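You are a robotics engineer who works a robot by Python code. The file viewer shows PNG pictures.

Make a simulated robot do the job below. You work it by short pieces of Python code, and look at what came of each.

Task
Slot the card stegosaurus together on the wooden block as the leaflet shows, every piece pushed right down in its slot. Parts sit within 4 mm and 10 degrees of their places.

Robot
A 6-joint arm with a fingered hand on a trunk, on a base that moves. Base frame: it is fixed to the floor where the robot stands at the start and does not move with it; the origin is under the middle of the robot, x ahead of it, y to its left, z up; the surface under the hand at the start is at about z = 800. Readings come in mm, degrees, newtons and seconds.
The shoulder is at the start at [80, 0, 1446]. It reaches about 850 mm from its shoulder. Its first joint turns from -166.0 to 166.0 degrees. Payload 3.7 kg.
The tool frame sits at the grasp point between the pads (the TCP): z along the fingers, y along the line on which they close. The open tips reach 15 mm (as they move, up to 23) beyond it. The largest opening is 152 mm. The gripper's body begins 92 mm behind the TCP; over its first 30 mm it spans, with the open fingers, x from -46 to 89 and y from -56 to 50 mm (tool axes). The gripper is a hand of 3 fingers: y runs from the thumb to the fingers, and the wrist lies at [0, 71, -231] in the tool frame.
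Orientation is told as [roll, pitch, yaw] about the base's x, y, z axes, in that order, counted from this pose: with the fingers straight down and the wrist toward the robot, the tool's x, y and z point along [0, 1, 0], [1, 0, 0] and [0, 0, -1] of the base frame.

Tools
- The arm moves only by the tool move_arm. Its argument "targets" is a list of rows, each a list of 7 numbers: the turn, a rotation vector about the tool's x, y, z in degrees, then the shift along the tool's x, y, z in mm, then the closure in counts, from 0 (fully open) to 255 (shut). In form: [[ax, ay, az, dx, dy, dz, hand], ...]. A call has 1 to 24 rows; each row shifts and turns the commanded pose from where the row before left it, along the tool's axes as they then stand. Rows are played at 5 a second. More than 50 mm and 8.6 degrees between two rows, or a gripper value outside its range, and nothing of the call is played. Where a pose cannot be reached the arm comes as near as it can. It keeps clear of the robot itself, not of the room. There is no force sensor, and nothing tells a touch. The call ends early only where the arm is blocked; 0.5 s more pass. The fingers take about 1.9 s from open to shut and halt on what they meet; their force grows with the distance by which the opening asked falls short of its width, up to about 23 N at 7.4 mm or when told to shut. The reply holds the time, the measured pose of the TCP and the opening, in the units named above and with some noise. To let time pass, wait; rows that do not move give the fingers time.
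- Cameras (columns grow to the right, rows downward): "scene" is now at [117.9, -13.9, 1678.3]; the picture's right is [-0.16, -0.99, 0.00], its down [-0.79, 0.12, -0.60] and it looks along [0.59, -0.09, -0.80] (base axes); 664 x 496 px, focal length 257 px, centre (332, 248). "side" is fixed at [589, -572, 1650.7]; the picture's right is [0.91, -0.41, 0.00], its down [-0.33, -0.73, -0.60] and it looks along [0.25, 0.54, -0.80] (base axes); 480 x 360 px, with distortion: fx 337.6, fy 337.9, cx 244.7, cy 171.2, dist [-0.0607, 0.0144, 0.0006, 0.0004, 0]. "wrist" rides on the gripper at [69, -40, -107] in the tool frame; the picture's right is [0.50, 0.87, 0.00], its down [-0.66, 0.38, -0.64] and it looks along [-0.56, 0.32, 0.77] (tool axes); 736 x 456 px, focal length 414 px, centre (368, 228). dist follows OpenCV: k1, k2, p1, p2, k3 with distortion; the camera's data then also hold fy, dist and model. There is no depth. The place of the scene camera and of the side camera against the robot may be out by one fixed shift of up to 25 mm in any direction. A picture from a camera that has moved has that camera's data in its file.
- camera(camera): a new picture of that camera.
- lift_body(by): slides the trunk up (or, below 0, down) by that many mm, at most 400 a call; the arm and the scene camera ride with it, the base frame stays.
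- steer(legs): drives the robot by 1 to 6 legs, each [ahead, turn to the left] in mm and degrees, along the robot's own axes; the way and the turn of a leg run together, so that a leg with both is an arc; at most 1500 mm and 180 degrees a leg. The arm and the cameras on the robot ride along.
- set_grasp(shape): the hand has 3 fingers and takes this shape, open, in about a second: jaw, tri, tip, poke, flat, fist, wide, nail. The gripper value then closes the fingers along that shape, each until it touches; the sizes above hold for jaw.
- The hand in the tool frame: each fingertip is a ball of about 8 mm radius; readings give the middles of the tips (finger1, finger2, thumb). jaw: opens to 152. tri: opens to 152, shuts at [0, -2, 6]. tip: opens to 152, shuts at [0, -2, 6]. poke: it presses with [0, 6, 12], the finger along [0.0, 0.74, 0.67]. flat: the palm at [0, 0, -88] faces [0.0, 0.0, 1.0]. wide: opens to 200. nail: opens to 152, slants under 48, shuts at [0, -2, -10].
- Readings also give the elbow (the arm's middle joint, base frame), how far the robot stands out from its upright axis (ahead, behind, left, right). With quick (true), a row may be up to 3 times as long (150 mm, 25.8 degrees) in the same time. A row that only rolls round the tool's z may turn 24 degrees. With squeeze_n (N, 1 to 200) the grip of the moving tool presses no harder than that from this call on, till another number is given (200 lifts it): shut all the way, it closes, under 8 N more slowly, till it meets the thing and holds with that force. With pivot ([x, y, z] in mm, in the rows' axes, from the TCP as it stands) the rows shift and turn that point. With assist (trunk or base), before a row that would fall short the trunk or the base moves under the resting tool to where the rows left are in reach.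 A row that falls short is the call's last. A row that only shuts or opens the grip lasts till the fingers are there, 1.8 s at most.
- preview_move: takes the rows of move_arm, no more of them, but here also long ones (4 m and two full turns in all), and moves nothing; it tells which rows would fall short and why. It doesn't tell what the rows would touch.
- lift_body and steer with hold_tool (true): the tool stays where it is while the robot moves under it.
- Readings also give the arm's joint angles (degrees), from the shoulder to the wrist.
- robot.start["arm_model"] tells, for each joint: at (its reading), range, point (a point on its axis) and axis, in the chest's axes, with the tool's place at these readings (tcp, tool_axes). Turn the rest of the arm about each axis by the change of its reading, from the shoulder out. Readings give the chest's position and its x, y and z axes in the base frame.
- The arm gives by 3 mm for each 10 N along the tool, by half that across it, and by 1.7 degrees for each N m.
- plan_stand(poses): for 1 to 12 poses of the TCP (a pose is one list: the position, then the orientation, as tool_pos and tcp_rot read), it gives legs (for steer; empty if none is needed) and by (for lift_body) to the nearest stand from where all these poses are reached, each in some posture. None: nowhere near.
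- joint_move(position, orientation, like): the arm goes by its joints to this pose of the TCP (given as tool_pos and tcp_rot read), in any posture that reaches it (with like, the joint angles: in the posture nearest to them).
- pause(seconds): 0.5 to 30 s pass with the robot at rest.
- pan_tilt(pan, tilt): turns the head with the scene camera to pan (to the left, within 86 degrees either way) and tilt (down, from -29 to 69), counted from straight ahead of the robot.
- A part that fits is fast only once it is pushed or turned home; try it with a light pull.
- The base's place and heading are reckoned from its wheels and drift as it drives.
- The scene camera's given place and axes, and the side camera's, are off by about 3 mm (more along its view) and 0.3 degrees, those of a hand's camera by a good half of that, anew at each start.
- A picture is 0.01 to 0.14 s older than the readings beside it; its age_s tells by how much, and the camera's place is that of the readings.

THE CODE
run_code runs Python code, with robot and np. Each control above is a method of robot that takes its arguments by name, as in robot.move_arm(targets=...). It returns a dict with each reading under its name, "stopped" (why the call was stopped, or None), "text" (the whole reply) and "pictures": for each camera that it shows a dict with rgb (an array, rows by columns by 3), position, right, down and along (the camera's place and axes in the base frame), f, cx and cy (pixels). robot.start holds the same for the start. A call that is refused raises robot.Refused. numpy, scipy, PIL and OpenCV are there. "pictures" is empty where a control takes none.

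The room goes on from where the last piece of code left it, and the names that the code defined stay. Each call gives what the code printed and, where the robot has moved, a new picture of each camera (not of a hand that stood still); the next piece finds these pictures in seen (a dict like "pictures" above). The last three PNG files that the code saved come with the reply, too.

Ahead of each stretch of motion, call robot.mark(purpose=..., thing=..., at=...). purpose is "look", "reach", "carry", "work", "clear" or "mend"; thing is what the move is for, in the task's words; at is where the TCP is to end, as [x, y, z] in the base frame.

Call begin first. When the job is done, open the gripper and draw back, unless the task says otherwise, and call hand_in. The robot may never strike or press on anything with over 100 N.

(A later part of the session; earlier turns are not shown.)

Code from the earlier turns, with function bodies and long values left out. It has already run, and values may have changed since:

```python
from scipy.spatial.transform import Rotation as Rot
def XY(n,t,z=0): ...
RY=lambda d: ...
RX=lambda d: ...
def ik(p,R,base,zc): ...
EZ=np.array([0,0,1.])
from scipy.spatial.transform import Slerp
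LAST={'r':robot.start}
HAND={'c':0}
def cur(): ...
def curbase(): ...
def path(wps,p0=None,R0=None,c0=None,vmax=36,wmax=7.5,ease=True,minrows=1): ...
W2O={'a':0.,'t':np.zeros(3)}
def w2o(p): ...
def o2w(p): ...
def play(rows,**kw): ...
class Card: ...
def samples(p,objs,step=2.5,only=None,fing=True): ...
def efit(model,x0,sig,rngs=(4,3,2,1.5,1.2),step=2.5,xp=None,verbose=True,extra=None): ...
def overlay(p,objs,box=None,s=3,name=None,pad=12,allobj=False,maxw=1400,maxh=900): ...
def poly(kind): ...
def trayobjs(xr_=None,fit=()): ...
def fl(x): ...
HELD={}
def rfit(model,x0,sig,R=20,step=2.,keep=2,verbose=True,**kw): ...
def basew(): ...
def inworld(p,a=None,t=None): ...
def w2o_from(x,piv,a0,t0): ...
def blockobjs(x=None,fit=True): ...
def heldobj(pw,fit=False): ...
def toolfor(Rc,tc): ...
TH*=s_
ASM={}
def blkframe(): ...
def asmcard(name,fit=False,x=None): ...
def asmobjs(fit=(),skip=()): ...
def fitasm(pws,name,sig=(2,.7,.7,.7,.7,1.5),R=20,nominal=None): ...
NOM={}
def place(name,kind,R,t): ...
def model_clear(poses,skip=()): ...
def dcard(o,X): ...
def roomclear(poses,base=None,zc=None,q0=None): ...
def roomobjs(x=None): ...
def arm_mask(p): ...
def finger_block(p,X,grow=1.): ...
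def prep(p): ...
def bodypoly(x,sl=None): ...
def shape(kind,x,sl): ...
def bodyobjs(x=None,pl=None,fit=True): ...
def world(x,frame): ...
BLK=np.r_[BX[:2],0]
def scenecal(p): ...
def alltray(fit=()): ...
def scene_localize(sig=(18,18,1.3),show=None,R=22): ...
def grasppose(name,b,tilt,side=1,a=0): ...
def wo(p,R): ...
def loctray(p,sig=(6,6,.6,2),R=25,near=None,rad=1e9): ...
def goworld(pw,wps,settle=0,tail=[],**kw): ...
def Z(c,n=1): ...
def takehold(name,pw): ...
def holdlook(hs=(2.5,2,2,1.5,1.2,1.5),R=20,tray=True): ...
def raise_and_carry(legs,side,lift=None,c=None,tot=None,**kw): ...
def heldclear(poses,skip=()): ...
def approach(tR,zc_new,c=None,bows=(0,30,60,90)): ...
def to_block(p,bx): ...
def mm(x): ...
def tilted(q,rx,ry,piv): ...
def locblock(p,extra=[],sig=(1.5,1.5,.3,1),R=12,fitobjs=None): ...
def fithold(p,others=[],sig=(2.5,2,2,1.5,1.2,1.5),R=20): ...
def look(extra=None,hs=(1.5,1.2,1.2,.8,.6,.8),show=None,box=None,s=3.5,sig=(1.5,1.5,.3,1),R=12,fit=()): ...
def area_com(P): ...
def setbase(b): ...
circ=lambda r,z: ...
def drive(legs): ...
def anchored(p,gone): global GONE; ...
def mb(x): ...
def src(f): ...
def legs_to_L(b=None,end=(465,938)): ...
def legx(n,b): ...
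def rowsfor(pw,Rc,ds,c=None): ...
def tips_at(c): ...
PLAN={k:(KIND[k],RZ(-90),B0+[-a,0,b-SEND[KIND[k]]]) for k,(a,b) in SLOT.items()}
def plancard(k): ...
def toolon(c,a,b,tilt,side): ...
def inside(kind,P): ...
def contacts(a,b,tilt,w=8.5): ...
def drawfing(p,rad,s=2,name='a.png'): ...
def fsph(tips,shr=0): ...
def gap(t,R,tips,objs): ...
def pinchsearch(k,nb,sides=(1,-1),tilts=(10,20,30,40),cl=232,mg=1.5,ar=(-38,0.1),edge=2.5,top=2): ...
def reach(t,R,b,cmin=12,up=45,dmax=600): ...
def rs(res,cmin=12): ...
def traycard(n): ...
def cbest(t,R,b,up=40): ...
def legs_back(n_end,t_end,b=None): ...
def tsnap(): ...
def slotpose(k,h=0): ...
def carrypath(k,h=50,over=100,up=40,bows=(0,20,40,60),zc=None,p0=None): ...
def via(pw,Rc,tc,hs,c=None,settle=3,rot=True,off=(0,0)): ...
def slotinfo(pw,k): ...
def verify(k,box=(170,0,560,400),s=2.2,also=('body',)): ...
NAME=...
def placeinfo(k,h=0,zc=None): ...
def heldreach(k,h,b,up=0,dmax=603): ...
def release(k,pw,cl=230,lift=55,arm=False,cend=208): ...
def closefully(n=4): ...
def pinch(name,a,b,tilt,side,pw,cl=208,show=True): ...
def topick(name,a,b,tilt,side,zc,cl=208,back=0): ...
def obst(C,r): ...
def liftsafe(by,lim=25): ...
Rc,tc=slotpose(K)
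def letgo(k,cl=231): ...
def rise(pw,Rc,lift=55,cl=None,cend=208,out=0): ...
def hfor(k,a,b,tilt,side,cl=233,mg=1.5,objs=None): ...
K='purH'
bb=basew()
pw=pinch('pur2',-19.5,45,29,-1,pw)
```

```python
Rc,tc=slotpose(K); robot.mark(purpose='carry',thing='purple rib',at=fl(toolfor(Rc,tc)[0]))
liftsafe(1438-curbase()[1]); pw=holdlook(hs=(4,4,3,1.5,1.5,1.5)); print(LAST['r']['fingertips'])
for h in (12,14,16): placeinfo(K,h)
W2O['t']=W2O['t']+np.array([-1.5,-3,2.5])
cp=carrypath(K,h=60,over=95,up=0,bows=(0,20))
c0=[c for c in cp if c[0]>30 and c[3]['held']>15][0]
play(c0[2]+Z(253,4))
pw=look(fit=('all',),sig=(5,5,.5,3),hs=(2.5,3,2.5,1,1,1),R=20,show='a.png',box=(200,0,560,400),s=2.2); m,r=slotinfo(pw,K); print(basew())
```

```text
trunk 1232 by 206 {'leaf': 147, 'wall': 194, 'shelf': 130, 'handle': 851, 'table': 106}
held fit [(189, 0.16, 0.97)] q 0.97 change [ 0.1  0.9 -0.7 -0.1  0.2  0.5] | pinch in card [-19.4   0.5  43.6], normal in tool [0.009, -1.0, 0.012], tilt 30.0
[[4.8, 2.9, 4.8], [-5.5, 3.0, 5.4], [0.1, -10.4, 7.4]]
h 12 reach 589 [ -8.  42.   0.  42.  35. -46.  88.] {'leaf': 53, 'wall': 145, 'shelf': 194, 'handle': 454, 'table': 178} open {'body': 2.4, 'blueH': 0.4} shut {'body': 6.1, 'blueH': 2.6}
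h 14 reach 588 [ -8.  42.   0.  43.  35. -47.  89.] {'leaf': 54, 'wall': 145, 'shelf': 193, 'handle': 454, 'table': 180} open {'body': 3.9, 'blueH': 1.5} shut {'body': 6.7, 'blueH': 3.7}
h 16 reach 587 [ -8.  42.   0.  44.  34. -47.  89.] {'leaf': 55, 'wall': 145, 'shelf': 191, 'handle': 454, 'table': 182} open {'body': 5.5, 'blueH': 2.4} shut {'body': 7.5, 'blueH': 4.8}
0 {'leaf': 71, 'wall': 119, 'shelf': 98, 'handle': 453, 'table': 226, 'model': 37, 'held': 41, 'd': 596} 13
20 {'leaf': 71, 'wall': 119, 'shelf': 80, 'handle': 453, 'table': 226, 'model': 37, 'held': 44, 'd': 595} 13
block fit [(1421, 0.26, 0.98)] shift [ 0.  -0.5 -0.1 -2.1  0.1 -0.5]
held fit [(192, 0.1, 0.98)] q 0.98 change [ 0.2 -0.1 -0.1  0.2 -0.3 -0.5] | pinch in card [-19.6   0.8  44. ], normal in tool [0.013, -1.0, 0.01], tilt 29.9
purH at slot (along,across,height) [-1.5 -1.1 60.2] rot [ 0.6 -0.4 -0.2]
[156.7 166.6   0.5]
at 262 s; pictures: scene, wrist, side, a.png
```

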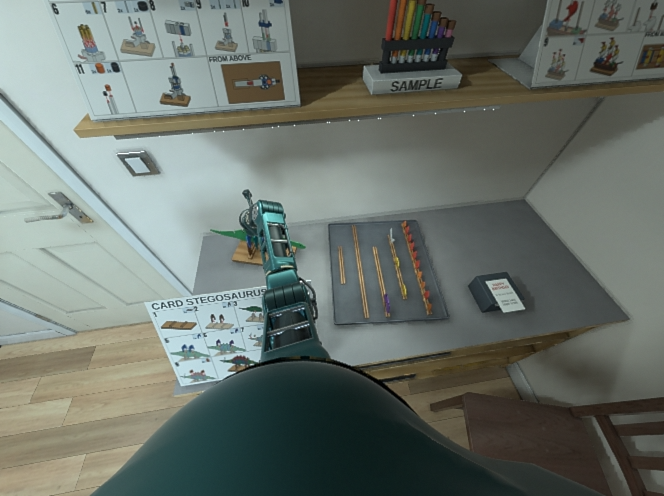

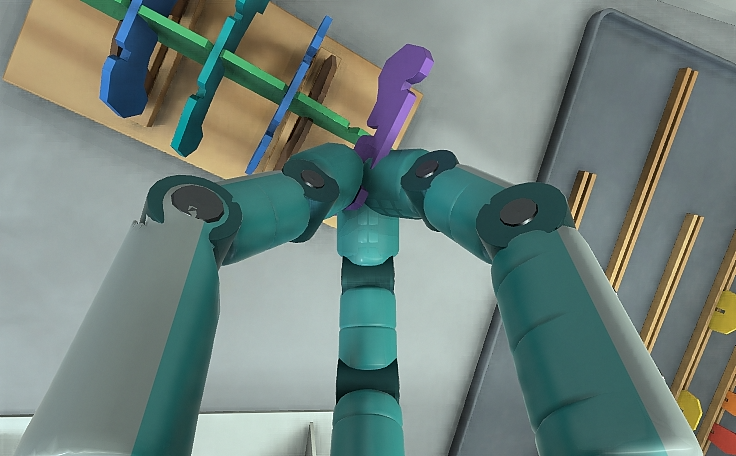

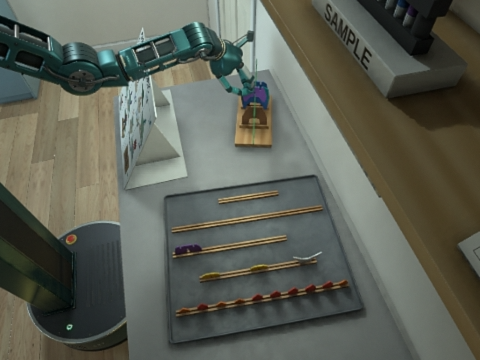

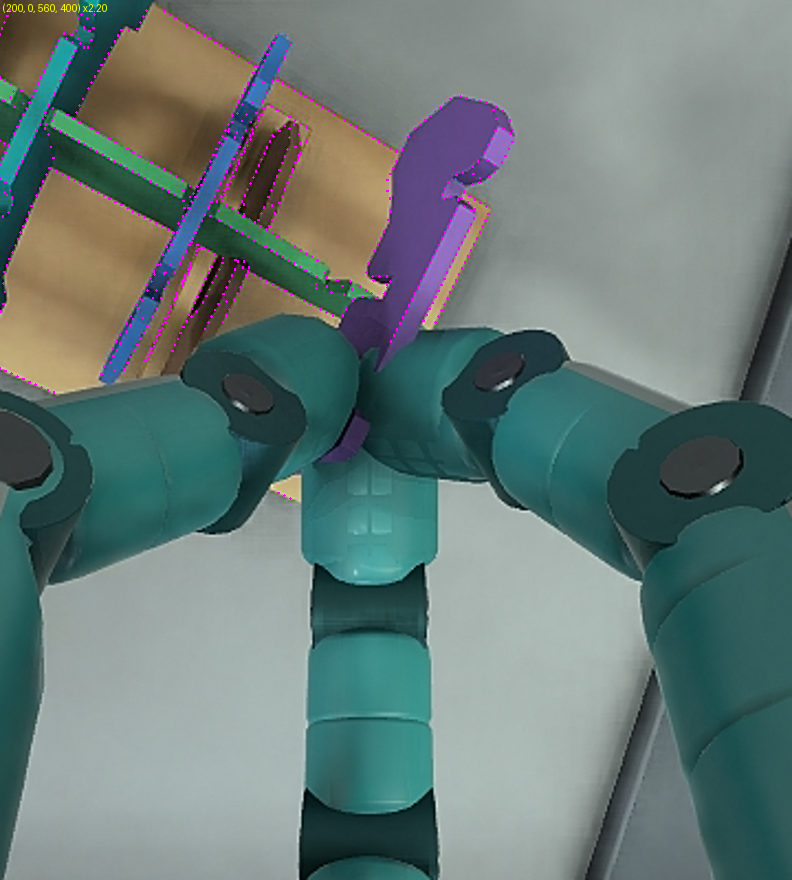

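```python
HS=(1.5,1.5,1.2,.8,.6,.8)
def insert(k,pw,hpre,hrel,tol=1.0,box=(270,20,480,250),first=None):
    Rc,tc=slotpose(k); m,r=slotinfo(pw,k); h0=m[2]; n=max(2,int(np.ceil((h0-hpre)/11)))
    via(pw,Rc,tc,[h0-3]+list(np.linspace(h0-3,hpre,n+1)[1:]))
    pw=look(fit=('all',),hs=HS); m,r=slotinfo(pw,k)
    for i in range(2):
        if np.abs(m[:2]).max()<tol and np.abs(r).max()<1.5: break
        if np.abs(r).max()>=1.5: via(pw,Rc,tc,[m[2]-.5])
        else: play(rowsfor(pw,Rc,[(-m[0]*.85,-m[1]*.85,-min(1,max(m[2]-hpre+1.5,0)))])+Z(253,3))
        pw=look(fit=('all',),hs=HS); m,r=slotinfo(pw,k)
    assert np.abs(m[:2]).max()<tol+.3
    dz=m[2]-hrel-1; n=max(1,int(np.ceil(dz/4)))
    play(rowsfor(pw,Rc,[(-m[0]*.7,-m[1]*.7,-1)]+[(0,0,-dz/n)]*n)+Z(253,3))
    pw=look(fit=('all',),hs=HS,show='a.png',box=box,s=3.8); m,r=slotinfo(pw,k)
    print({a:v for a,v in gap(*pw['tool'],tips_at(233),asmobjs()).items() if v<10}); return pw,m,r
fitasm([pw],'body',sig=(1,.3,.3,1.5,.4,.3),R=6); fitasm([pw],'blueH',sig=(1.5,1,2,.4,.4,.3),R=6)
pw,m,r=insert(K,pw,25,13.5)
```

```text
coarse [0.96] fit [(368, 0.13, 0.98)]
body change [ 0.2  0.1 -0.   0.   0.3 -0. ] sd [0.  0.2 0.  0.3 0.  0.2] -> at [-0.5 -0.2 53.3] rot [ 0.5 -0.  -0. ] off [-0.2 -0.4  0.2]
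coarse [0.97] fit [(231, 0.14, 0.95)]
blueH change [-0.1 -0.1 -0.1 -0.2 -0.  -0.1] sd [0.1 0.3 0.1 0.3 0.1 0.3] -> at [-29.7   0.1  68.1] rot [ 0.4 -0.2 -2.3] off [ 0.2 -0.1  0.1]
purH at slot (along,across,height) [-1.4 -0.9 60.4] rot [ 0.5 -0.2 -0.1]
block fit [(1327, 0.2, 0.96)] shift [-0.8  0.6 -0.   0.9 -0.  -0.5]
held fit [(185, 0.11, 0.98)] q 0.98 change [ 0.4 -0.   0.1 -0.1 -0.   0.3] | pinch in card [-19.5   0.8  43.7], normal in tool [0.014, -1.0, 0.004], tilt 29.9
purH at slot (along,across,height) [ 1.1  0.2 27.1] rot [ 0.3 -0.3 -0.1]
block fit [(1353, 0.2, 0.96)] shift [ 0.4  1.6  0.1  0.1 -0.1 -0.5]
held fit [(178, 0.13, 0.95)] q 0.95 change [-0.  0.  0. -0.  0.  0.] | pinch in card [-19.5   0.8  43.6], normal in tool [0.014, -1.0, 0.004], tilt 29.9
purH at slot (along,across,height) [ 0.   0.  26.1] rot [ 0.3 -0.3 -0. ]
block fit [(1244, 0.22, 0.88)] shift [-0.1 -0.8 -0.  -0.3 -0.  -0.6]
held fit [(175, 0.1, 0.99)] q 0.99 change [-0.1  0.   0.   0.   0.   0.1] | pinch in card [-19.5   0.7  43.5], normal in tool [0.013, -1.0, 0.005], tilt 29.9
purH at slot (along,across,height) [ 0.1  0.4 13.8] rot [ 0.3 -0.3 -0. ]
{'body': 3.4, 'blueH': 1.3}
at 267 s; pictures: scene, wrist, side, a.png
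```

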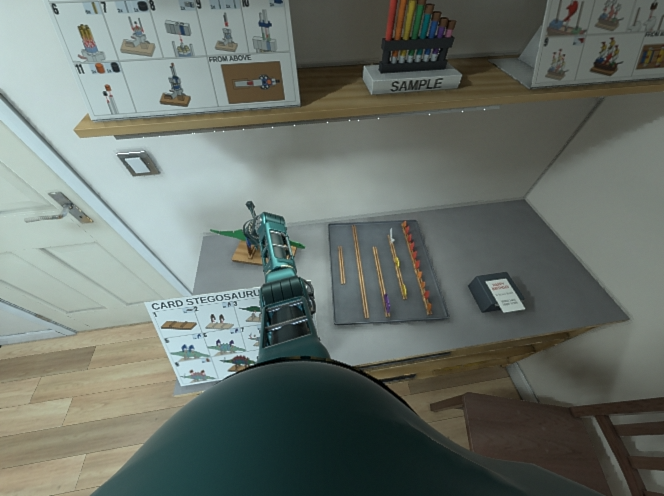

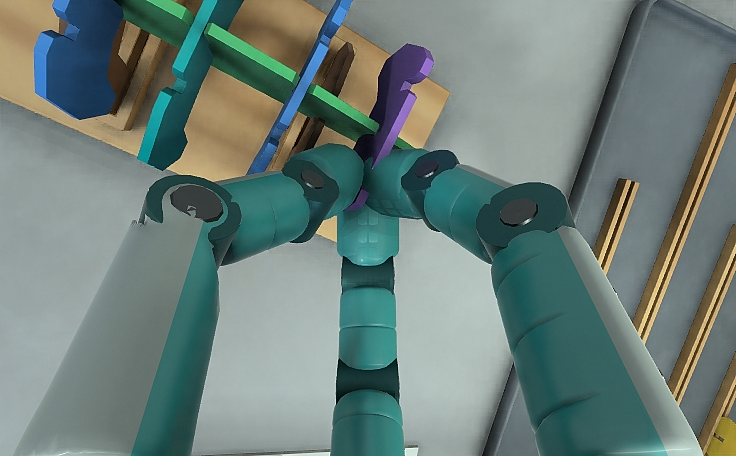

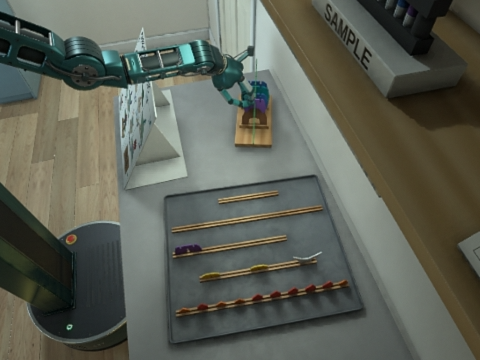

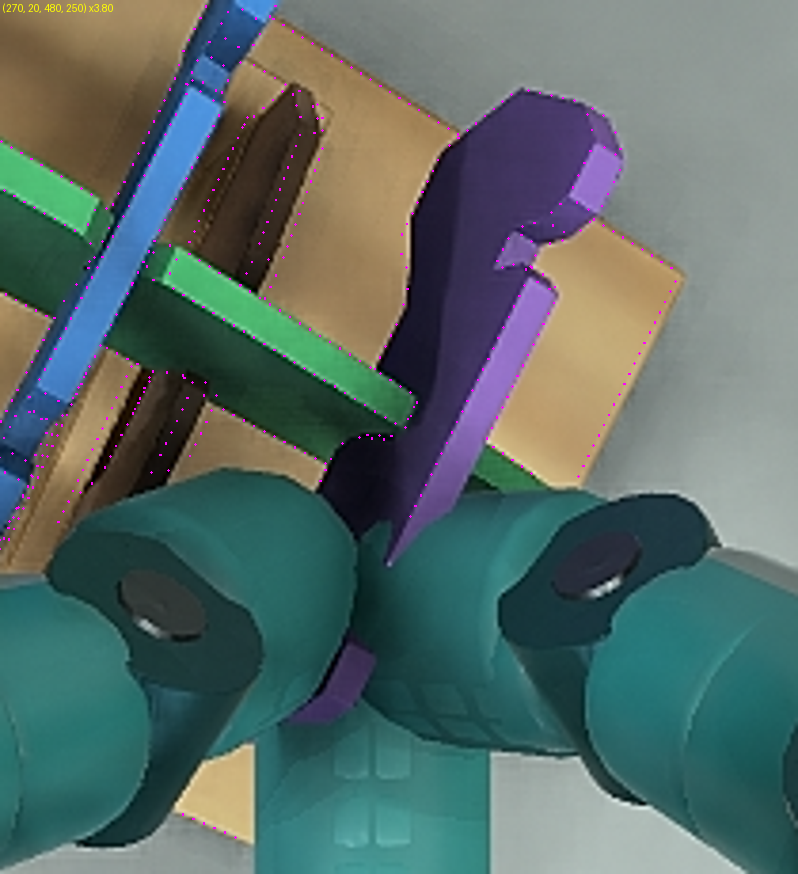

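```python
def verify(k,box=(170,0,560,400),s=2.2,also=None):
    p=tsnap(); pw=locblock(p,[o for o in asmobjs(('all',),skip=(k,))],sig=(2,2,.3,1.5),R=12)
    if min(i[2] for i in efit.info if i)<.93: pw=refitall(p,skip=(k,))
    LAST['pw']=pw; fitasm([pw],k,sig=(2,2,2,.5,.5,4),R=20)
    overlay(pw,blockobjs()+asmobjs(('all',)),box=box,s=s,name='a.png'); return pw
def shiftasm(x):
    """rock the whole model on its legs: x = shift along, shift across, roll"""
    out={}; M=RX(x[2]); pv=np.array([0,0,69.5])
    for k,(kind,R,t) in ASM.items():
        if kind=='leg': out[k]=(kind,RY(np.degrees(x[0]/68.5))@R,t+[0,x[1],0])
        else: out[k]=(kind,M@R,pv+M@(t-pv)+[x[0],x[1],0])
    return out
def refitall(p,skip=(),sig=(1.5,1.5,.3,1)):
    a0,t0=W2O['a'],W2O['t'].copy(); pv=BLK+EZ*860; A0=dict(ASM); bo=blockobjs()
    def tf(x): a,t=w2o_from(x,BLK,a0,t0); return a,t+EZ*x[3]
    def mk(x): return tilted(inworld(p,*tf(x)),x[4],x[5],pv)
    def m(x):
        ASM.update(A0); ASM.update(shiftasm(x[6:9])); q=mk(x); o=bo+asmobjs(('all',),skip=skip)+([heldobj(q)] if HELD.get('kind') else []); ASM.update(A0); return [(q,o)]
    x,sd=rfit(m,np.zeros(9),list(sig)+[.15,.15,1.5,.3,1.],R=12,step=2.5,verbose=False); W2O['a'],W2O['t']=tf(x); p['w2o']=(W2O['a'],W2O['t'].copy())
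    ASM.update(shiftasm(x[6:9])); print('refit',efit.info,x,'body at',ASM['body'][2]); p['pw']=mk(x); return p['pw']
letgo(K,cl=233); pw=verify(K,box=(230,0,500,300),s=3)
```

```text
open [[11.4, 7.0, 6.5], [-12.0, 6.4, 5.6], [-0.3, -14.9, 5.9]]
block fit [(1197, 0.22, 0.92)] shift [-0.6 -1.6  0.1 -0.2 -0.3 -0.4]
refit [(1198, 0.2, 0.93)] [-0.2  0.6 -0.  -0.   0.1 -0.3 -1.  -0.6  0.3] body at [-1.5 -0.7 53.3]
coarse [0.95] fit [(208, 0.11, 1.0)]
purH change [ 0.4  0.  -1.2  0.4  0.3 -0.5] sd [0.1 0.1 0.1 0.1 0.1 0.2] -> at [-60.5  -1.   66.4] rot [ 0.3 -0.1 -1.3] off [-0.9 -1.2 -0.4]
at 269 s; pictures: scene, wrist, side, a.png
```

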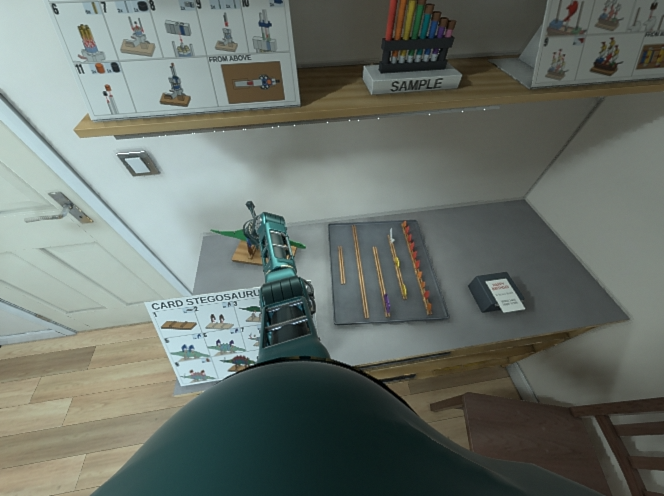

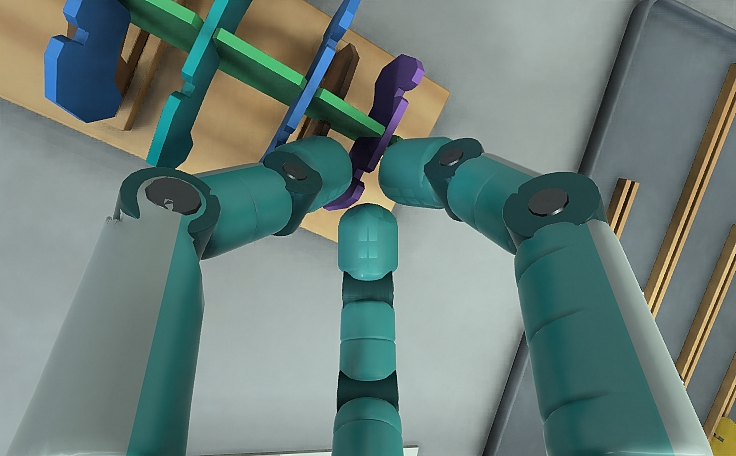

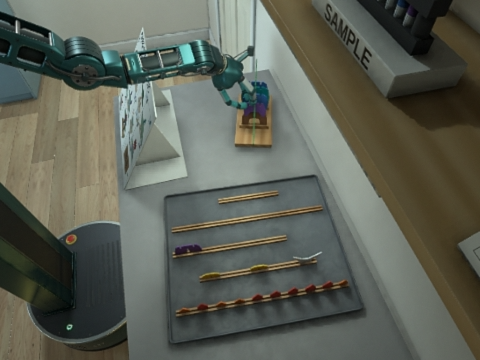

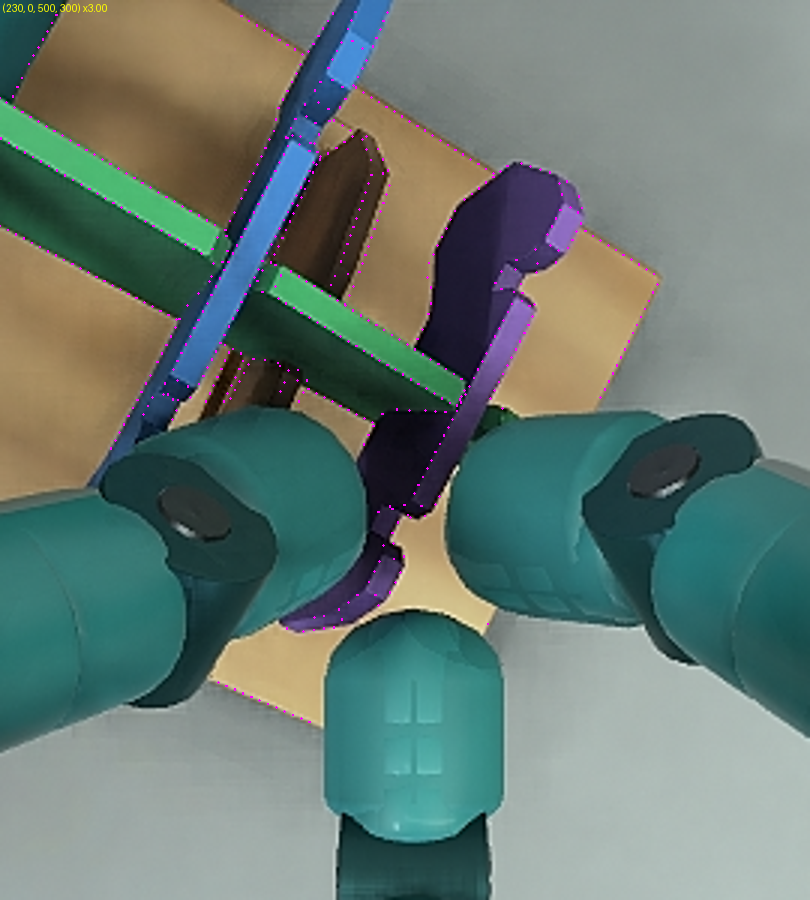

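```python
rise(pw,Rc,lift=50)
def survey(names=None,box=(0,0,560,330),s=2.2):
    p=tsnap(); pw=refitall(p)
    for k in (names or ASM):
        kind=ASM[k][0]; sg={'leg':(1,.2,.2,.3,.3,.2),'body':(1,.2,.3,1,.4,.2)}.get(kind,(1.5,1.5,3,.7,.7,.7))
        sm=samples(pw,[asmcard(k,True)]+asmobjs(skip=(k,)),step=2.)
        if sm is None or len(sm['uv'])<30: continue
        fitasm([pw],k,sig=sg,R=8)
    overlay(pw,blockobjs()+asmobjs(('all',)),box=box,s=s,name='a.png'); LAST['pw']=pw; return pw
pw=survey()
```

```text
refit [(1330, 0.16, 0.98)] [-0.7 -0.1  0.1 -0.2  0.3 -0.1 -0.1 -0.5  0.3] body at [-1.5 -1.1 53.3]
coarse [0.89, 0.77] fit [(58, 0.11, 1.0)]
legT change [-0.4  0.2 -0.1  0.2  0.1  0. ] sd [0.2 0.1 0.2 0.2 0.3 0.2] -> at [44.7 -0.9  1. ] rot [ 0.4  0.1 -0. ] off [ 0.1 -0.9  0.3]
coarse [0.9] fit [(54, 0.11, 0.96)]
legH change [-0.6  0.  -0.1  0.1 -0.1  0. ] sd [0.1 0.2 0.2 0.2 0.2 0.2] -> at [-45.   -0.8   0.9] rot [ 0.5 -0.  -0.2] off [ 0.3 -0.8 -0.1]
coarse [0.99] fit [(398, 0.12, 0.98)]
body change [ 0.  0.  0. -0. -0.  0.] sd [0.  0.2 0.  0.2 0.  0.2] -> at [-1.5 -1.  53.4] rot [-0.1  0.   0. ] off [-1.2 -1.2  0.3]
coarse [0.95] fit [(197, 0.09, 0.98)]
teal change [-0.1 -0.4 -0.2  0.4 -0.2 -0.2] sd [0.1 0.2 0.1 0.3 0.1 0.4] -> at [-1.  -1.1 65. ] rot [ 0.3  0.  -1.9] off [-0.7 -1.3 -0.6]
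coarse [0.97] fit [(197, 0.19, 0.98)]
blueT change [-0.1 -0.2 -0.   0.4  0.1 -0.4] sd [0.1 0.1 0.1 0.1 0.1 0.5] -> at [28.8 -1.1 67.8] rot [ 0.2  0.1 -1. ] off [-0.8 -1.3 -0.4]
coarse [0.99] fit [(153, 0.12, 0.98)]
blueH change [ 0.  -0.1 -0.   0.   0.   0.2] sd [0.1 0.4 0.1 0.4 0.1 0.6] -> at [-30.7  -0.9  68.3] rot [ 0.4  0.3 -2.4] off [-0.8 -1.1  0.3]
coarse [0.98] fit [(139, 0.12, 0.99)]
purH change [ 0.1 -0.   0.  -0.   0.1  0.2] sd [0.1 0.2 0.1 0.2 0.1 0.5] -> at [-60.5  -1.4  66.6] rot [ 0.4  0.1 -1.3] off [-0.9 -1.6 -0.2]
at 270 s; pictures: scene, wrist, side, a.png
```

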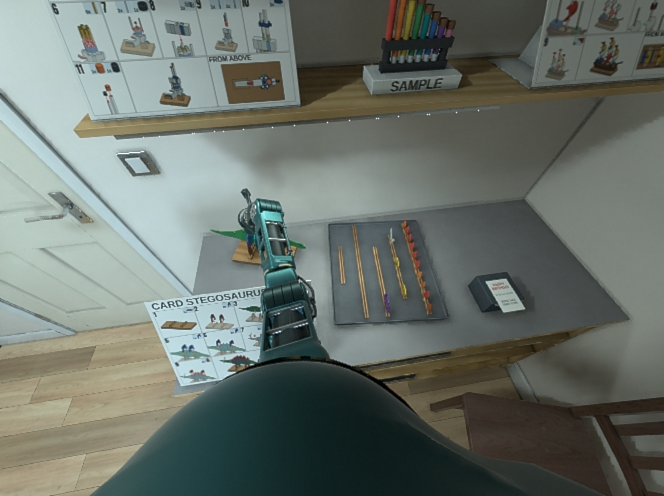

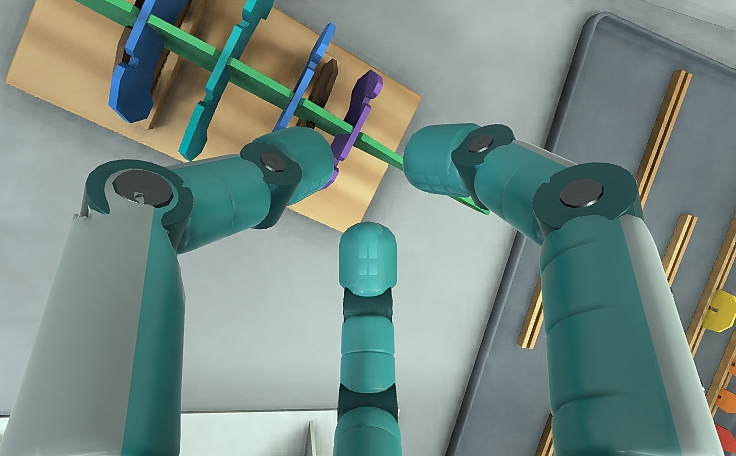

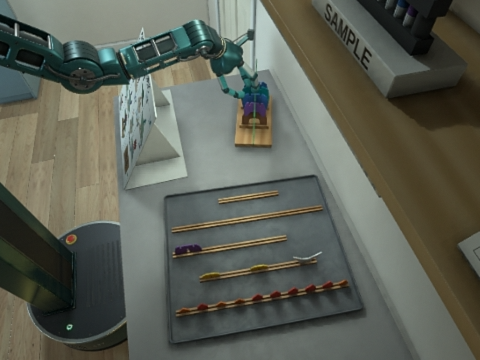

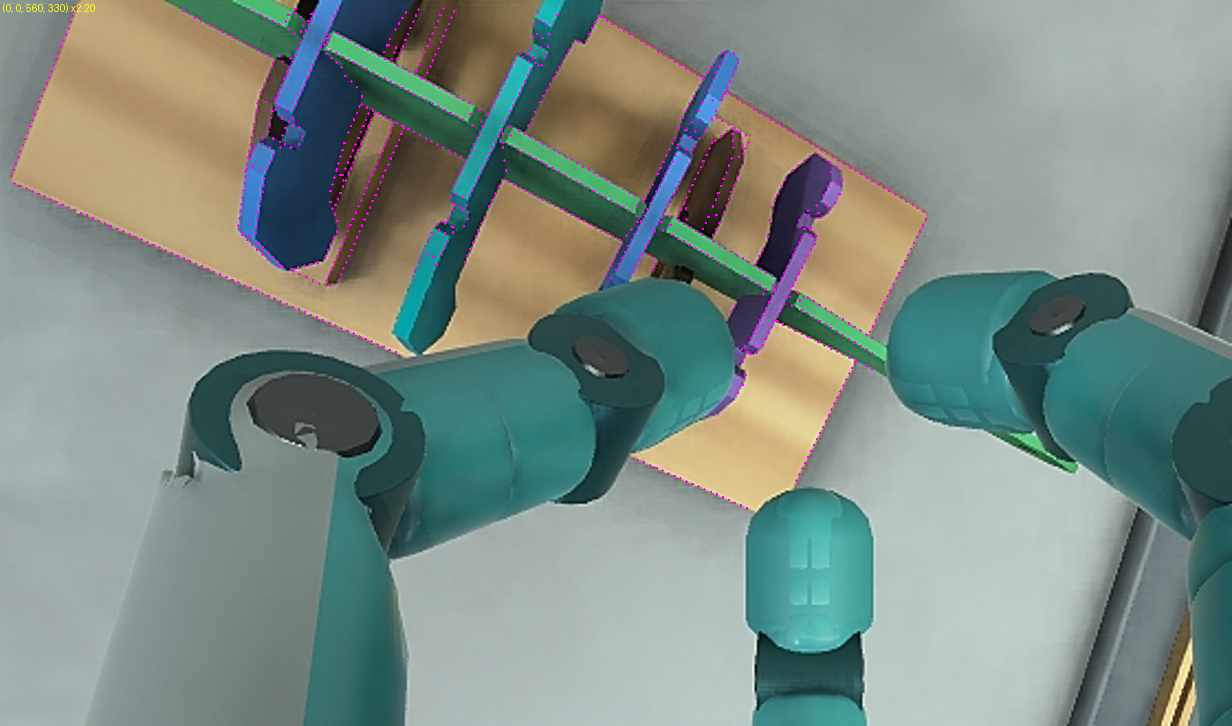

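```python
K='purT'; b=basew(); print(b)
for a,bb_,tl in [(-20,45,30),(-21,44,35),(-22,43.5,40),(-22,43,45),(-23,41,40),(-23,40,45)]: print(a,bb_,tl,hfor(K,a,bb_,tl,-1),inside('pur',contacts(a,bb_,tl,8)).round(1))
for bb in [b,b+[0,0,15],b+[0,40,0],b+[0,40,15],b+[0,80,0],b+[0,120,0]]:
    s=''
    for tl in (35,40,44):
        t,R=toolon(plancard(K),-22,43,tl,-1); s+=f' | {tl}: '+rs(reach(t+EZ*10,R,bb,up=0,dmax=601),20)+' pick '+rs(reach(*toolon(traycard('pur1'),-22,43,tl,-1),bb,up=0),25)
    print(bb,s)
```

```text
[158.3 168.9   0.3]
-20 45 30 (np.float64(18.0), 'body') [2.6 7.3 3.8]
-21 44 35 (np.float64(15.0), 'body') [2.4 6.9 4.2]
-22 43.5 40 (np.float64(0.0), 'body') [2.1 6.3 4.1]
-22 43 45 (np.float64(0.0), 'blueT') [2.8 6.6 4.1]
-23 41 40 (np.float64(0.0), 'blueT') [1.8 6.4 6.6]
-23 40 45 (np.float64(1.0), 'blueT') [2.6 6.7 7.1]
[158.3 168.9   0.3]  | 35: c40@1360(1340-1360 m36) pick c78@1470(1340-1470 m25) | 40: c27@1370(1360-1370 m36) pick c72@1470(1320-1470 m27) | 44: c21@1380(1380-1380 m31) pick c66@1470(1310-1470 m28)
[158.3 168.9  15.3]  | 35: c42@1370(1350-1370 m37) pick c78@1470(1340-1470 m27) | 40: c30@1380(1370-1380 m36) pick c72@1470(1320-1470 m28) | 44: c23@1390(1390-1390 m31) pick c66@1470(1310-1470 m30)
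[158.3 208.9   0.3]  | 35: c39@1380(1360-1380 m40) pick c78@1460(1340-1460 m26) | 40: c36@1400(1380-1400 m39) pick c72@1460(1330-1460 m27) | 44: c30@1410(1400-1410 m34) pick c66@1450(1320-1450 m26)
[158.3 208.9  15.3]  | 35: c45@1390(1360-1390 m42) pick c78@1440(1340-1440 m24) | 40: c33@1400(1390-1400 m37) pick c72@1440(1320-1440 m25) | 44: c26@1410(1410-1410 m32) pick c66@1430(1310-1430 m23)
[158.3 248.9   0.3]  | 35: c44@1400(1370-1400 m43) pick c78@1420(1340-1420 m21) | 40: c41@1420(1400-1420 m39) pick c72@1420(1320-1420 m22) | 44: c27@1420(1420-1420 m33) pick c66@1420(1310-1420 m23)
[158.3 288.9   0.3]  | 35: c54@1420(1380-1420 m45) pick c78@1370(1320-1370 m15) | 40: c42@1430(1400-1430 m44) pick c72@1370(1310-1370 m16) | 44: c35@1440(1420-1440 m39) pick c66@1370(1300-1370 m17)
at 270 s; pictures: none, as the robot has not moved
```

```python
W2O['t']=W2O['t']-np.array([-1.5,-3,1.5])
pw=topick('pur1',-21.5,43.5,39,-1,1372)
overlay(pw,alltray(('all','rails')),box=(0,0,736,456),s=1.3,name='b.png')
pw=pinch('pur1',-21.5,43.5,39,-1,pw)
```

```text
reach at pinch 512
approach {'leaf': 64, 'wall': 143, 'shelf': 145, 'handle': 473, 'table': 183, 'model': 40} bow 0 end [  59.   14.    0.   90.   56. -111.   40.] {'leaf': 181, 'wall': 452, 'shelf': 397, 'handle': 912, 'table': 120}
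coarse [0.97] fit [(1117, 0.13, 0.98)]
tray shift [-0.   0.1 -0.  -0.3] sd [0. 0. 0. 0.] base [158.  164.7   0.3] dz -1.4
hover err [ 0.3 -1.3 -0.7]
nearest rail3 16.2
coarse [0.94] fit [(1328, 0.17, 0.99)]
tray shift [0.1 2.7 0.  0. ] sd [0. 0. 0. 0.] base [158.3 162.    0.3] dz -1.4
err [-1.  -0.5 -0.3] [ 0.  -0.2  0.1]
[[4.7, 2.7, 4.5], [-6.5, 3.8, 5.2], [0.5, -10.7, 6.5]]
held fit [(188, 0.12, 0.93)] q 0.93 change [ 1.2  0.7  0.4 -0.5 -1.6  1.4] | pinch in card [-21.    1.5  42.1], normal in tool [0.01, -1.0, -0.021], tilt 39.9
[[4.7, 2.7, 4.5], [-6.5, 3.8, 5.2], [0.5, -10.7, 6.5]]
at 278 s; pictures: scene, wrist, side, b.png, a.png
```

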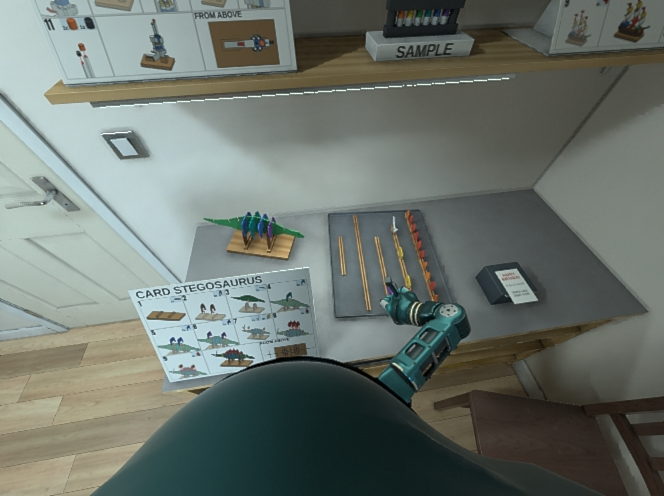

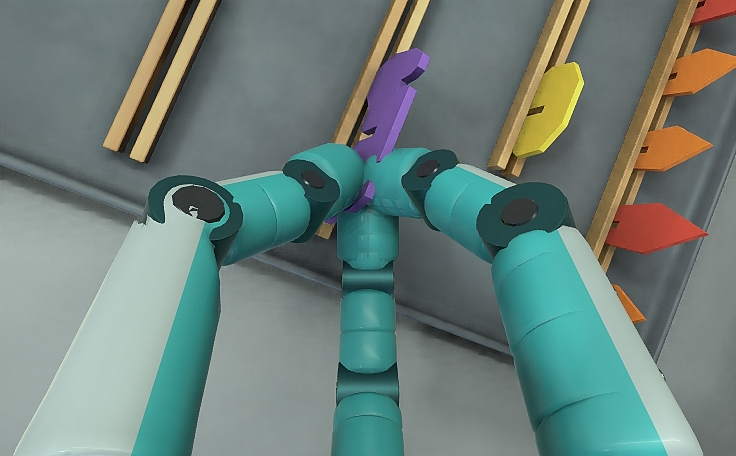

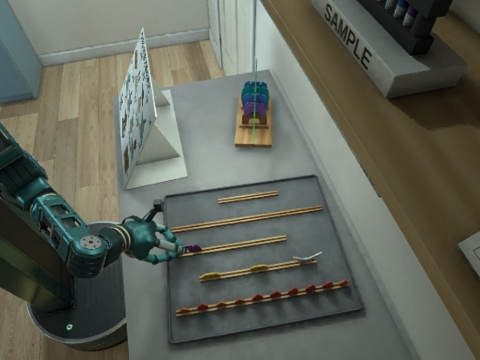

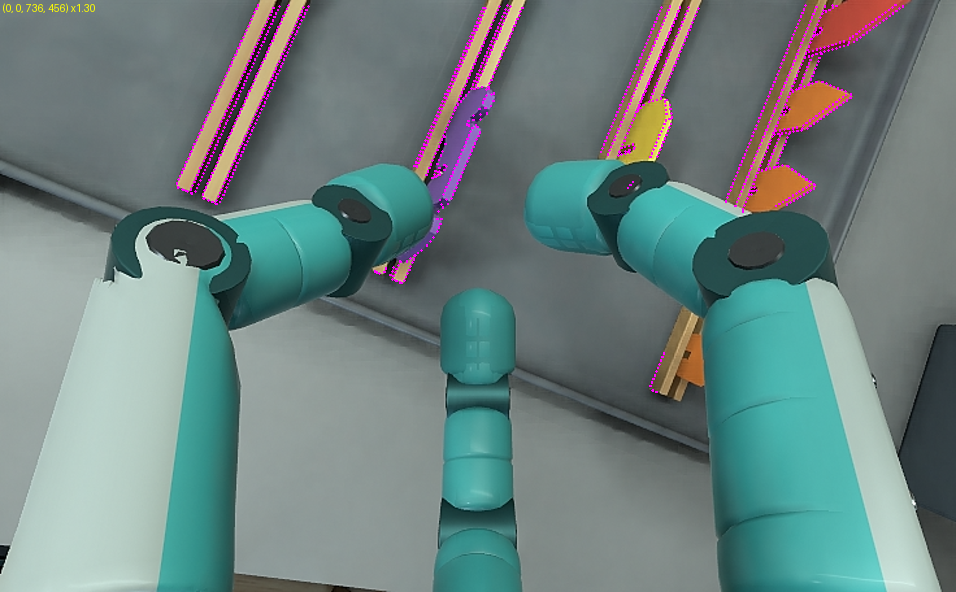

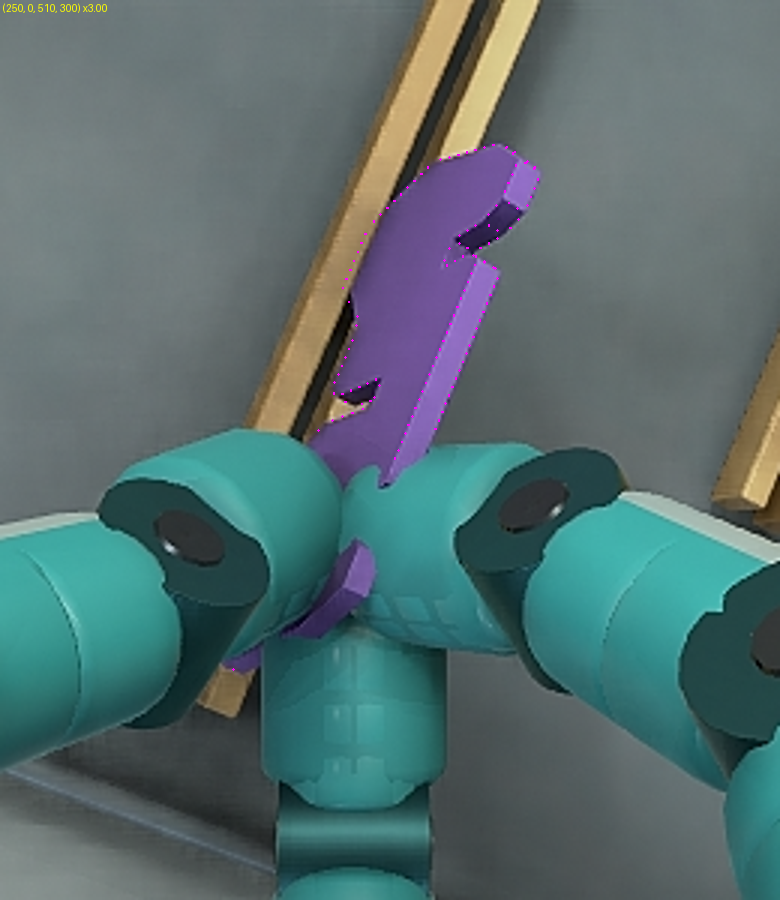

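```python
W2O['t']=W2O['t']+np.array([-1.5,-3,1.5])
for h in (4,8,12): placeinfo(K,h)
def carrypath2(k,mid,h=60,over=100,up=25,vmax=42):
    base,zc=curbase(); t0,R0=cur(); q0=np.array(LAST['r']['joint angles']); ta,Ra=toolfor(*slotpose(k,over)); tb,Rb=toolfor(*slotpose(k,h))
    Rm=Slerp([0,1],Rot.from_matrix(np.array([R0,Ra])))(0.4).as_matrix(); pm=w2o(XY(mid[0],mid[1])+EZ*mid[2])
    poses,rows=path([(t0+EZ*up,R0,253),(pm,Rm,253),(ta,Ra,253),(tb,Rb,253)],p0=t0,R0=R0,vmax=vmax); w=roomclear(poses,base,zc); w['model']=round(model_clear(poses).min()); w['held']=round(heldclear(poses)[:-2].min())
    tr=trayobjs(); pl=poly(HELD['kind']); X=np.c_[pl[:,0],0*pl[:,0],pl[:,1]]@HELD['R'].T+HELD['t']
    w['tray']=round(min(min(dcard(o,o2w(X@R.T+p)).min() for o in tr) for p,R,c in poses[2:]))
    w['m']=round(min(min(x[1] for x in ik(p,R,base,zc)[0]) for p,R,c in poses)); w['d']=round(max(ik(p,R,base,zc)[1] for p,R,c in poses)); print(mid,w,len(rows)); return rows,w
for mid in [(800,30,1000),(830,50,1030),(860,80,1040)]:
    try: carrypath2(K,mid)
    except Exception as ex: print(mid,ex)
```

```text
h 4 reach 606 [-21.  56.   0.  22.  22. -26.  99.] {'leaf': 40, 'wall': 127, 'shelf': 221, 'handle': 333, 'table': 156} open {'body': 0.5, 'blueT': 3.6} shut {'body': 7.0, 'blueT': 5.5}
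h 8 reach 604 [-21.  54.   0.  25.  20. -29. 101.] {'leaf': 39, 'wall': 127, 'shelf': 217, 'handle': 333, 'table': 160} open {'body': 0.8, 'blueT': 3.8} shut {'body': 7.3, 'blueT': 5.7}
h 12 reach 602 [-21.  53.   0.  28.  19. -31. 103.] {'leaf': 38, 'wall': 127, 'shelf': 213, 'handle': 333, 'table': 164} open {'body': 0.9, 'blueT': 4.0} shut {'body': 7.7, 'blueT': 5.9}
(800, 30, 1000) {'leaf': 36, 'wall': 91, 'shelf': 132, 'handle': 333, 'table': 92, 'model': 32, 'held': 28, 'tray': 59, 'm': 6, 'd': 584} 21
(830, 50, 1030) {'leaf': 36, 'wall': 91, 'shelf': 132, 'handle': 333, 'table': 92, 'model': 32, 'held': 30, 'tray': 61, 'm': 6, 'd': 584} 22
(860, 80, 1040) {'leaf': 35, 'wall': 91, 'shelf': 129, 'handle': 333, 'table': 92, 'model': 32, 'held': 35, 'tray': 60, 'm': 6, 'd': 584} 22
at 278 s; pictures: none, as the robot has not moved
```

```python
rows,w=carrypath2(K,(830,50,1030)); Rc,tc=slotpose(K)
robot.mark(purpose='carry',thing='purple rib',at=fl(toolfor(Rc,tc)[0]))
play(rows+Z(253,3))
pw=look(fit=('all',),sig=(5,5,.5,3),hs=(3.5,3.5,3,1.5,1.5,1.5),R=20,show='a.png',box=(200,0,560,400),s=2.2); m,r=slotinfo(pw,K); print(basew())
zc=curbase()[1]
for h,dz in ((12,0),(12,-12),(8,-16)):
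    try: placeinfo(K,h,zc=zc+dz)
    except Exception as ex: print(ex)
```

```text
(830, 50, 1030) {'leaf': 36, 'wall': 91, 'shelf': 132, 'handle': 333, 'table': 92, 'model': 32, 'held': 30, 'tray': 61, 'm': 6, 'd': 584} 22
block fit [(765, 0.21, 0.96)] shift [ 1.6 -0.4 -0.1  1.6  0.2  0.1]
held fit [(202, 0.11, 0.97)] q 0.97 change [ 2.7  1.3  1.9 -0.2 -0.3  0.6] | pinch in card [-20.7   1.7  41.4], normal in tool [0.015, -0.997, -0.078], tilt 41.3
purT at slot (along,across,height) [-3.4  0.9 57.2] rot [2.9 1.8 1.9]
[158.2 164.1   0.4]
no ik d=608
h 12 reach 603 [-23.  55.   0.  27.  10. -31. 111.] {'leaf': 35, 'wall': 126, 'shelf': 215, 'handle': 325, 'table': 162} open {'body': 1.3, 'blueT': 4.6} shut {'body': 7.9, 'blueT': 6.9}
h 8 reach 603 [-23.  55.   0.  27.  10. -31. 111.] {'leaf': 31, 'wall': 126, 'shelf': 219, 'handle': 325, 'table': 158} open {'body': 1.1, 'blueT': 4.4} shut {'body': 7.5, 'blueT': 6.7}
at 283 s; pictures: scene, wrist, side, a.png
```

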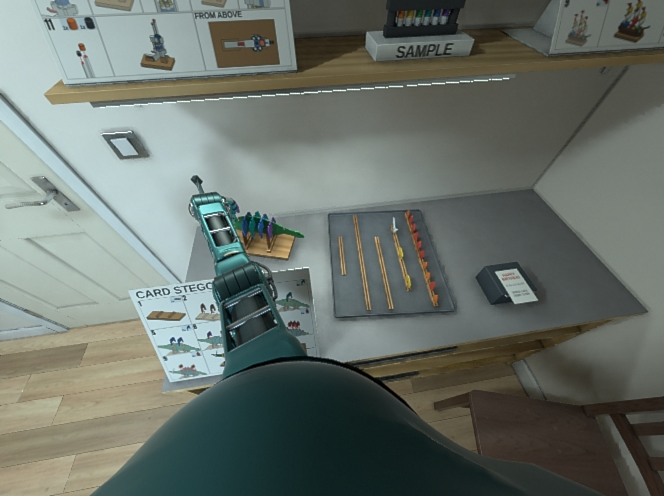

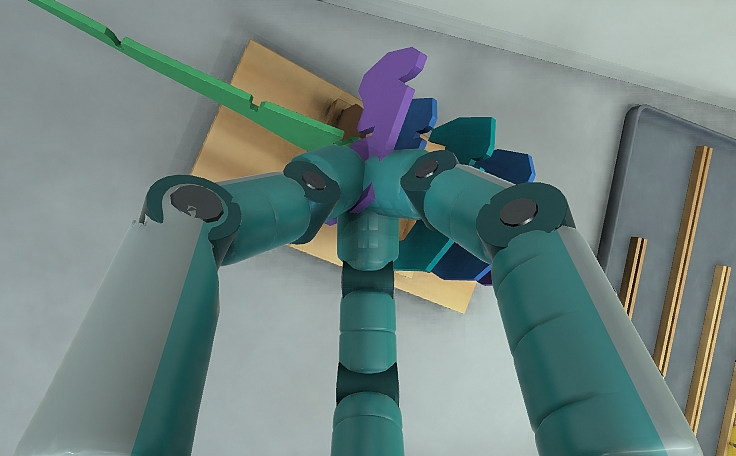

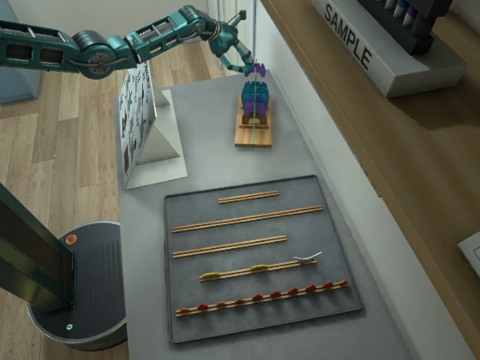

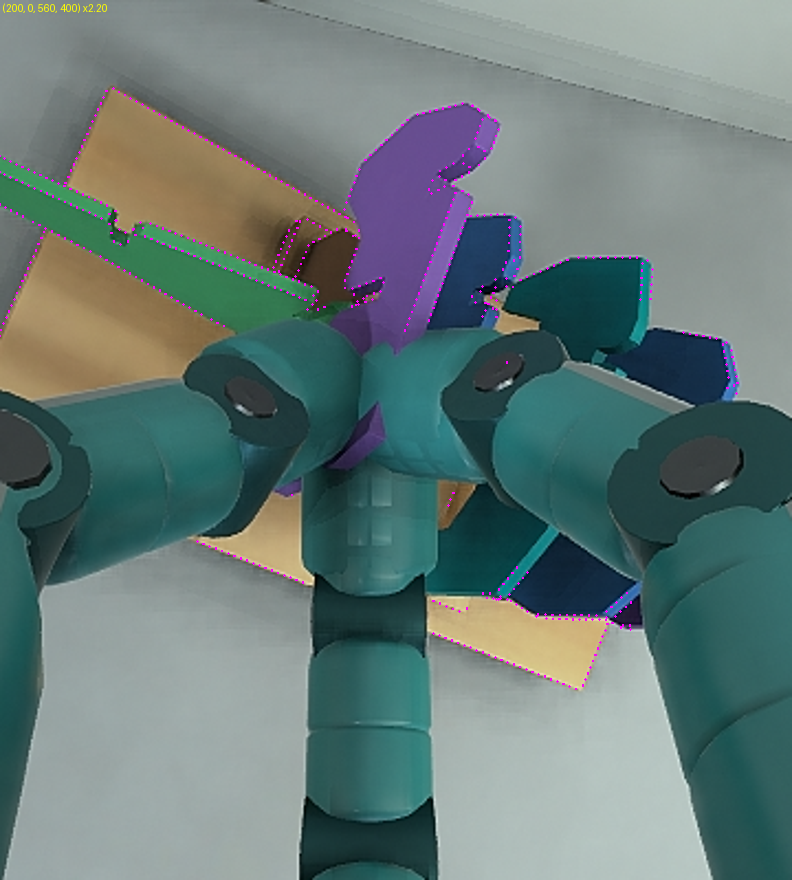

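```python
fitasm([pw],'body',sig=(1,.3,.3,1.5,.4,.3),R=6); Rc,tc=slotpose(K)
via(pw,Rc,tc,[55,48,42],settle=1); liftsafe(-16,lim=20)
def insert2(k,hrel,hpre=25,tol=1.0,box=(270,20,480,250)):
    Rc,tc=slotpose(k); pw=look(fit=('all',),hs=HS); m,r=slotinfo(pw,k)
    for i in range(2):
        if np.abs(m[:2]).max()<tol and np.abs(r).max()<1.5: break
        if np.abs(r).max()>=1.5: via(pw,Rc,tc,[m[2]-.5])
        else: play(rowsfor(pw,Rc,[(-m[0]*.85,-m[1]*.85,-min(1,max(m[2]-hpre+1.5,0)))])+Z(253,3))
        pw=look(fit=('all',),hs=HS); m,r=slotinfo(pw,k)
    assert np.abs(m[:2]).max()<tol+.3
    dz=m[2]-hrel-1; n=max(1,int(np.ceil(dz/4)))
    play(rowsfor(pw,Rc,[(-m[0]*.7,-m[1]*.7,-1)]+[(0,0,-dz/n)]*n)+Z(253,3))
    pw=look(fit=('all',),hs=HS,show='a.png',box=box,s=3.8); m,r=slotinfo(pw,k)
    print({a:v for a,v in gap(*pw['tool'],tips_at(234),asmobjs()).items() if v<10}); return pw,m,r
pw,m,r=insert2(K,11.5)
```

```text
coarse [0.96] fit [(477, 0.14, 0.99)]
body change [-0.1  0.1 -0.  -0.1 -0.1  0. ] sd [0.  0.1 0.  0.1 0.1 0.3] -> at [-1.4 -1.  53.4] rot [-0.2  0.1  0. ] off [-1.1 -1.2  0.3]
trunk 1372 by -16 {'leaf': 33, 'wall': 92, 'shelf': 189, 'handle': 323, 'table': 175}
block fit [(904, 0.23, 0.94)] shift [-1.3  0.2  0.  -0.8  0.2  0. ]
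held fit [(195, 0.12, 0.99)] q 0.99 change [ 0.1 -0.3  0.1 -0.1  0.1  0.2] | pinch in card [-20.6   1.6  41.2], normal in tool [0.014, -0.997, -0.08], tilt 41.0
purT at slot (along,across,height) [-0.2  1.1 26.2] rot [ 0.1 -0.4  0.3]
block fit [(930, 0.18, 0.94)] shift [ 1.6 -1.5 -0.   0.7 -0.1  0.2]
held fit [(188, 0.11, 0.97)] q 0.97 change [ 0.1 -0.1  0.1  0.  -0.  -0. ] | pinch in card [-20.6   1.7  41.3], normal in tool [0.015, -0.996, -0.083], tilt 40.9
purT at slot (along,across,height) [-0.8  0.2 24.4] rot [-0.1 -0.5  0.4]
block fit [(1068, 0.21, 0.95)] shift [-0.5  0.4 -0.  -1.  -0.1  0.1]
held fit [(173, 0.1, 0.98)] q 0.98 change [ 0.1  0.  -0.   0.   0.  -0. ] | pinch in card [-20.6   1.6  41.3], normal in tool [0.016, -0.996, -0.084], tilt 40.9
purT at slot (along,across,height) [ 0.5  0.3 11.7] rot [ 0.  -0.5  0.4]
{'body': 1.2, 'blueT': 4.7}
at 288 s; pictures: scene, wrist, side, a.png
```

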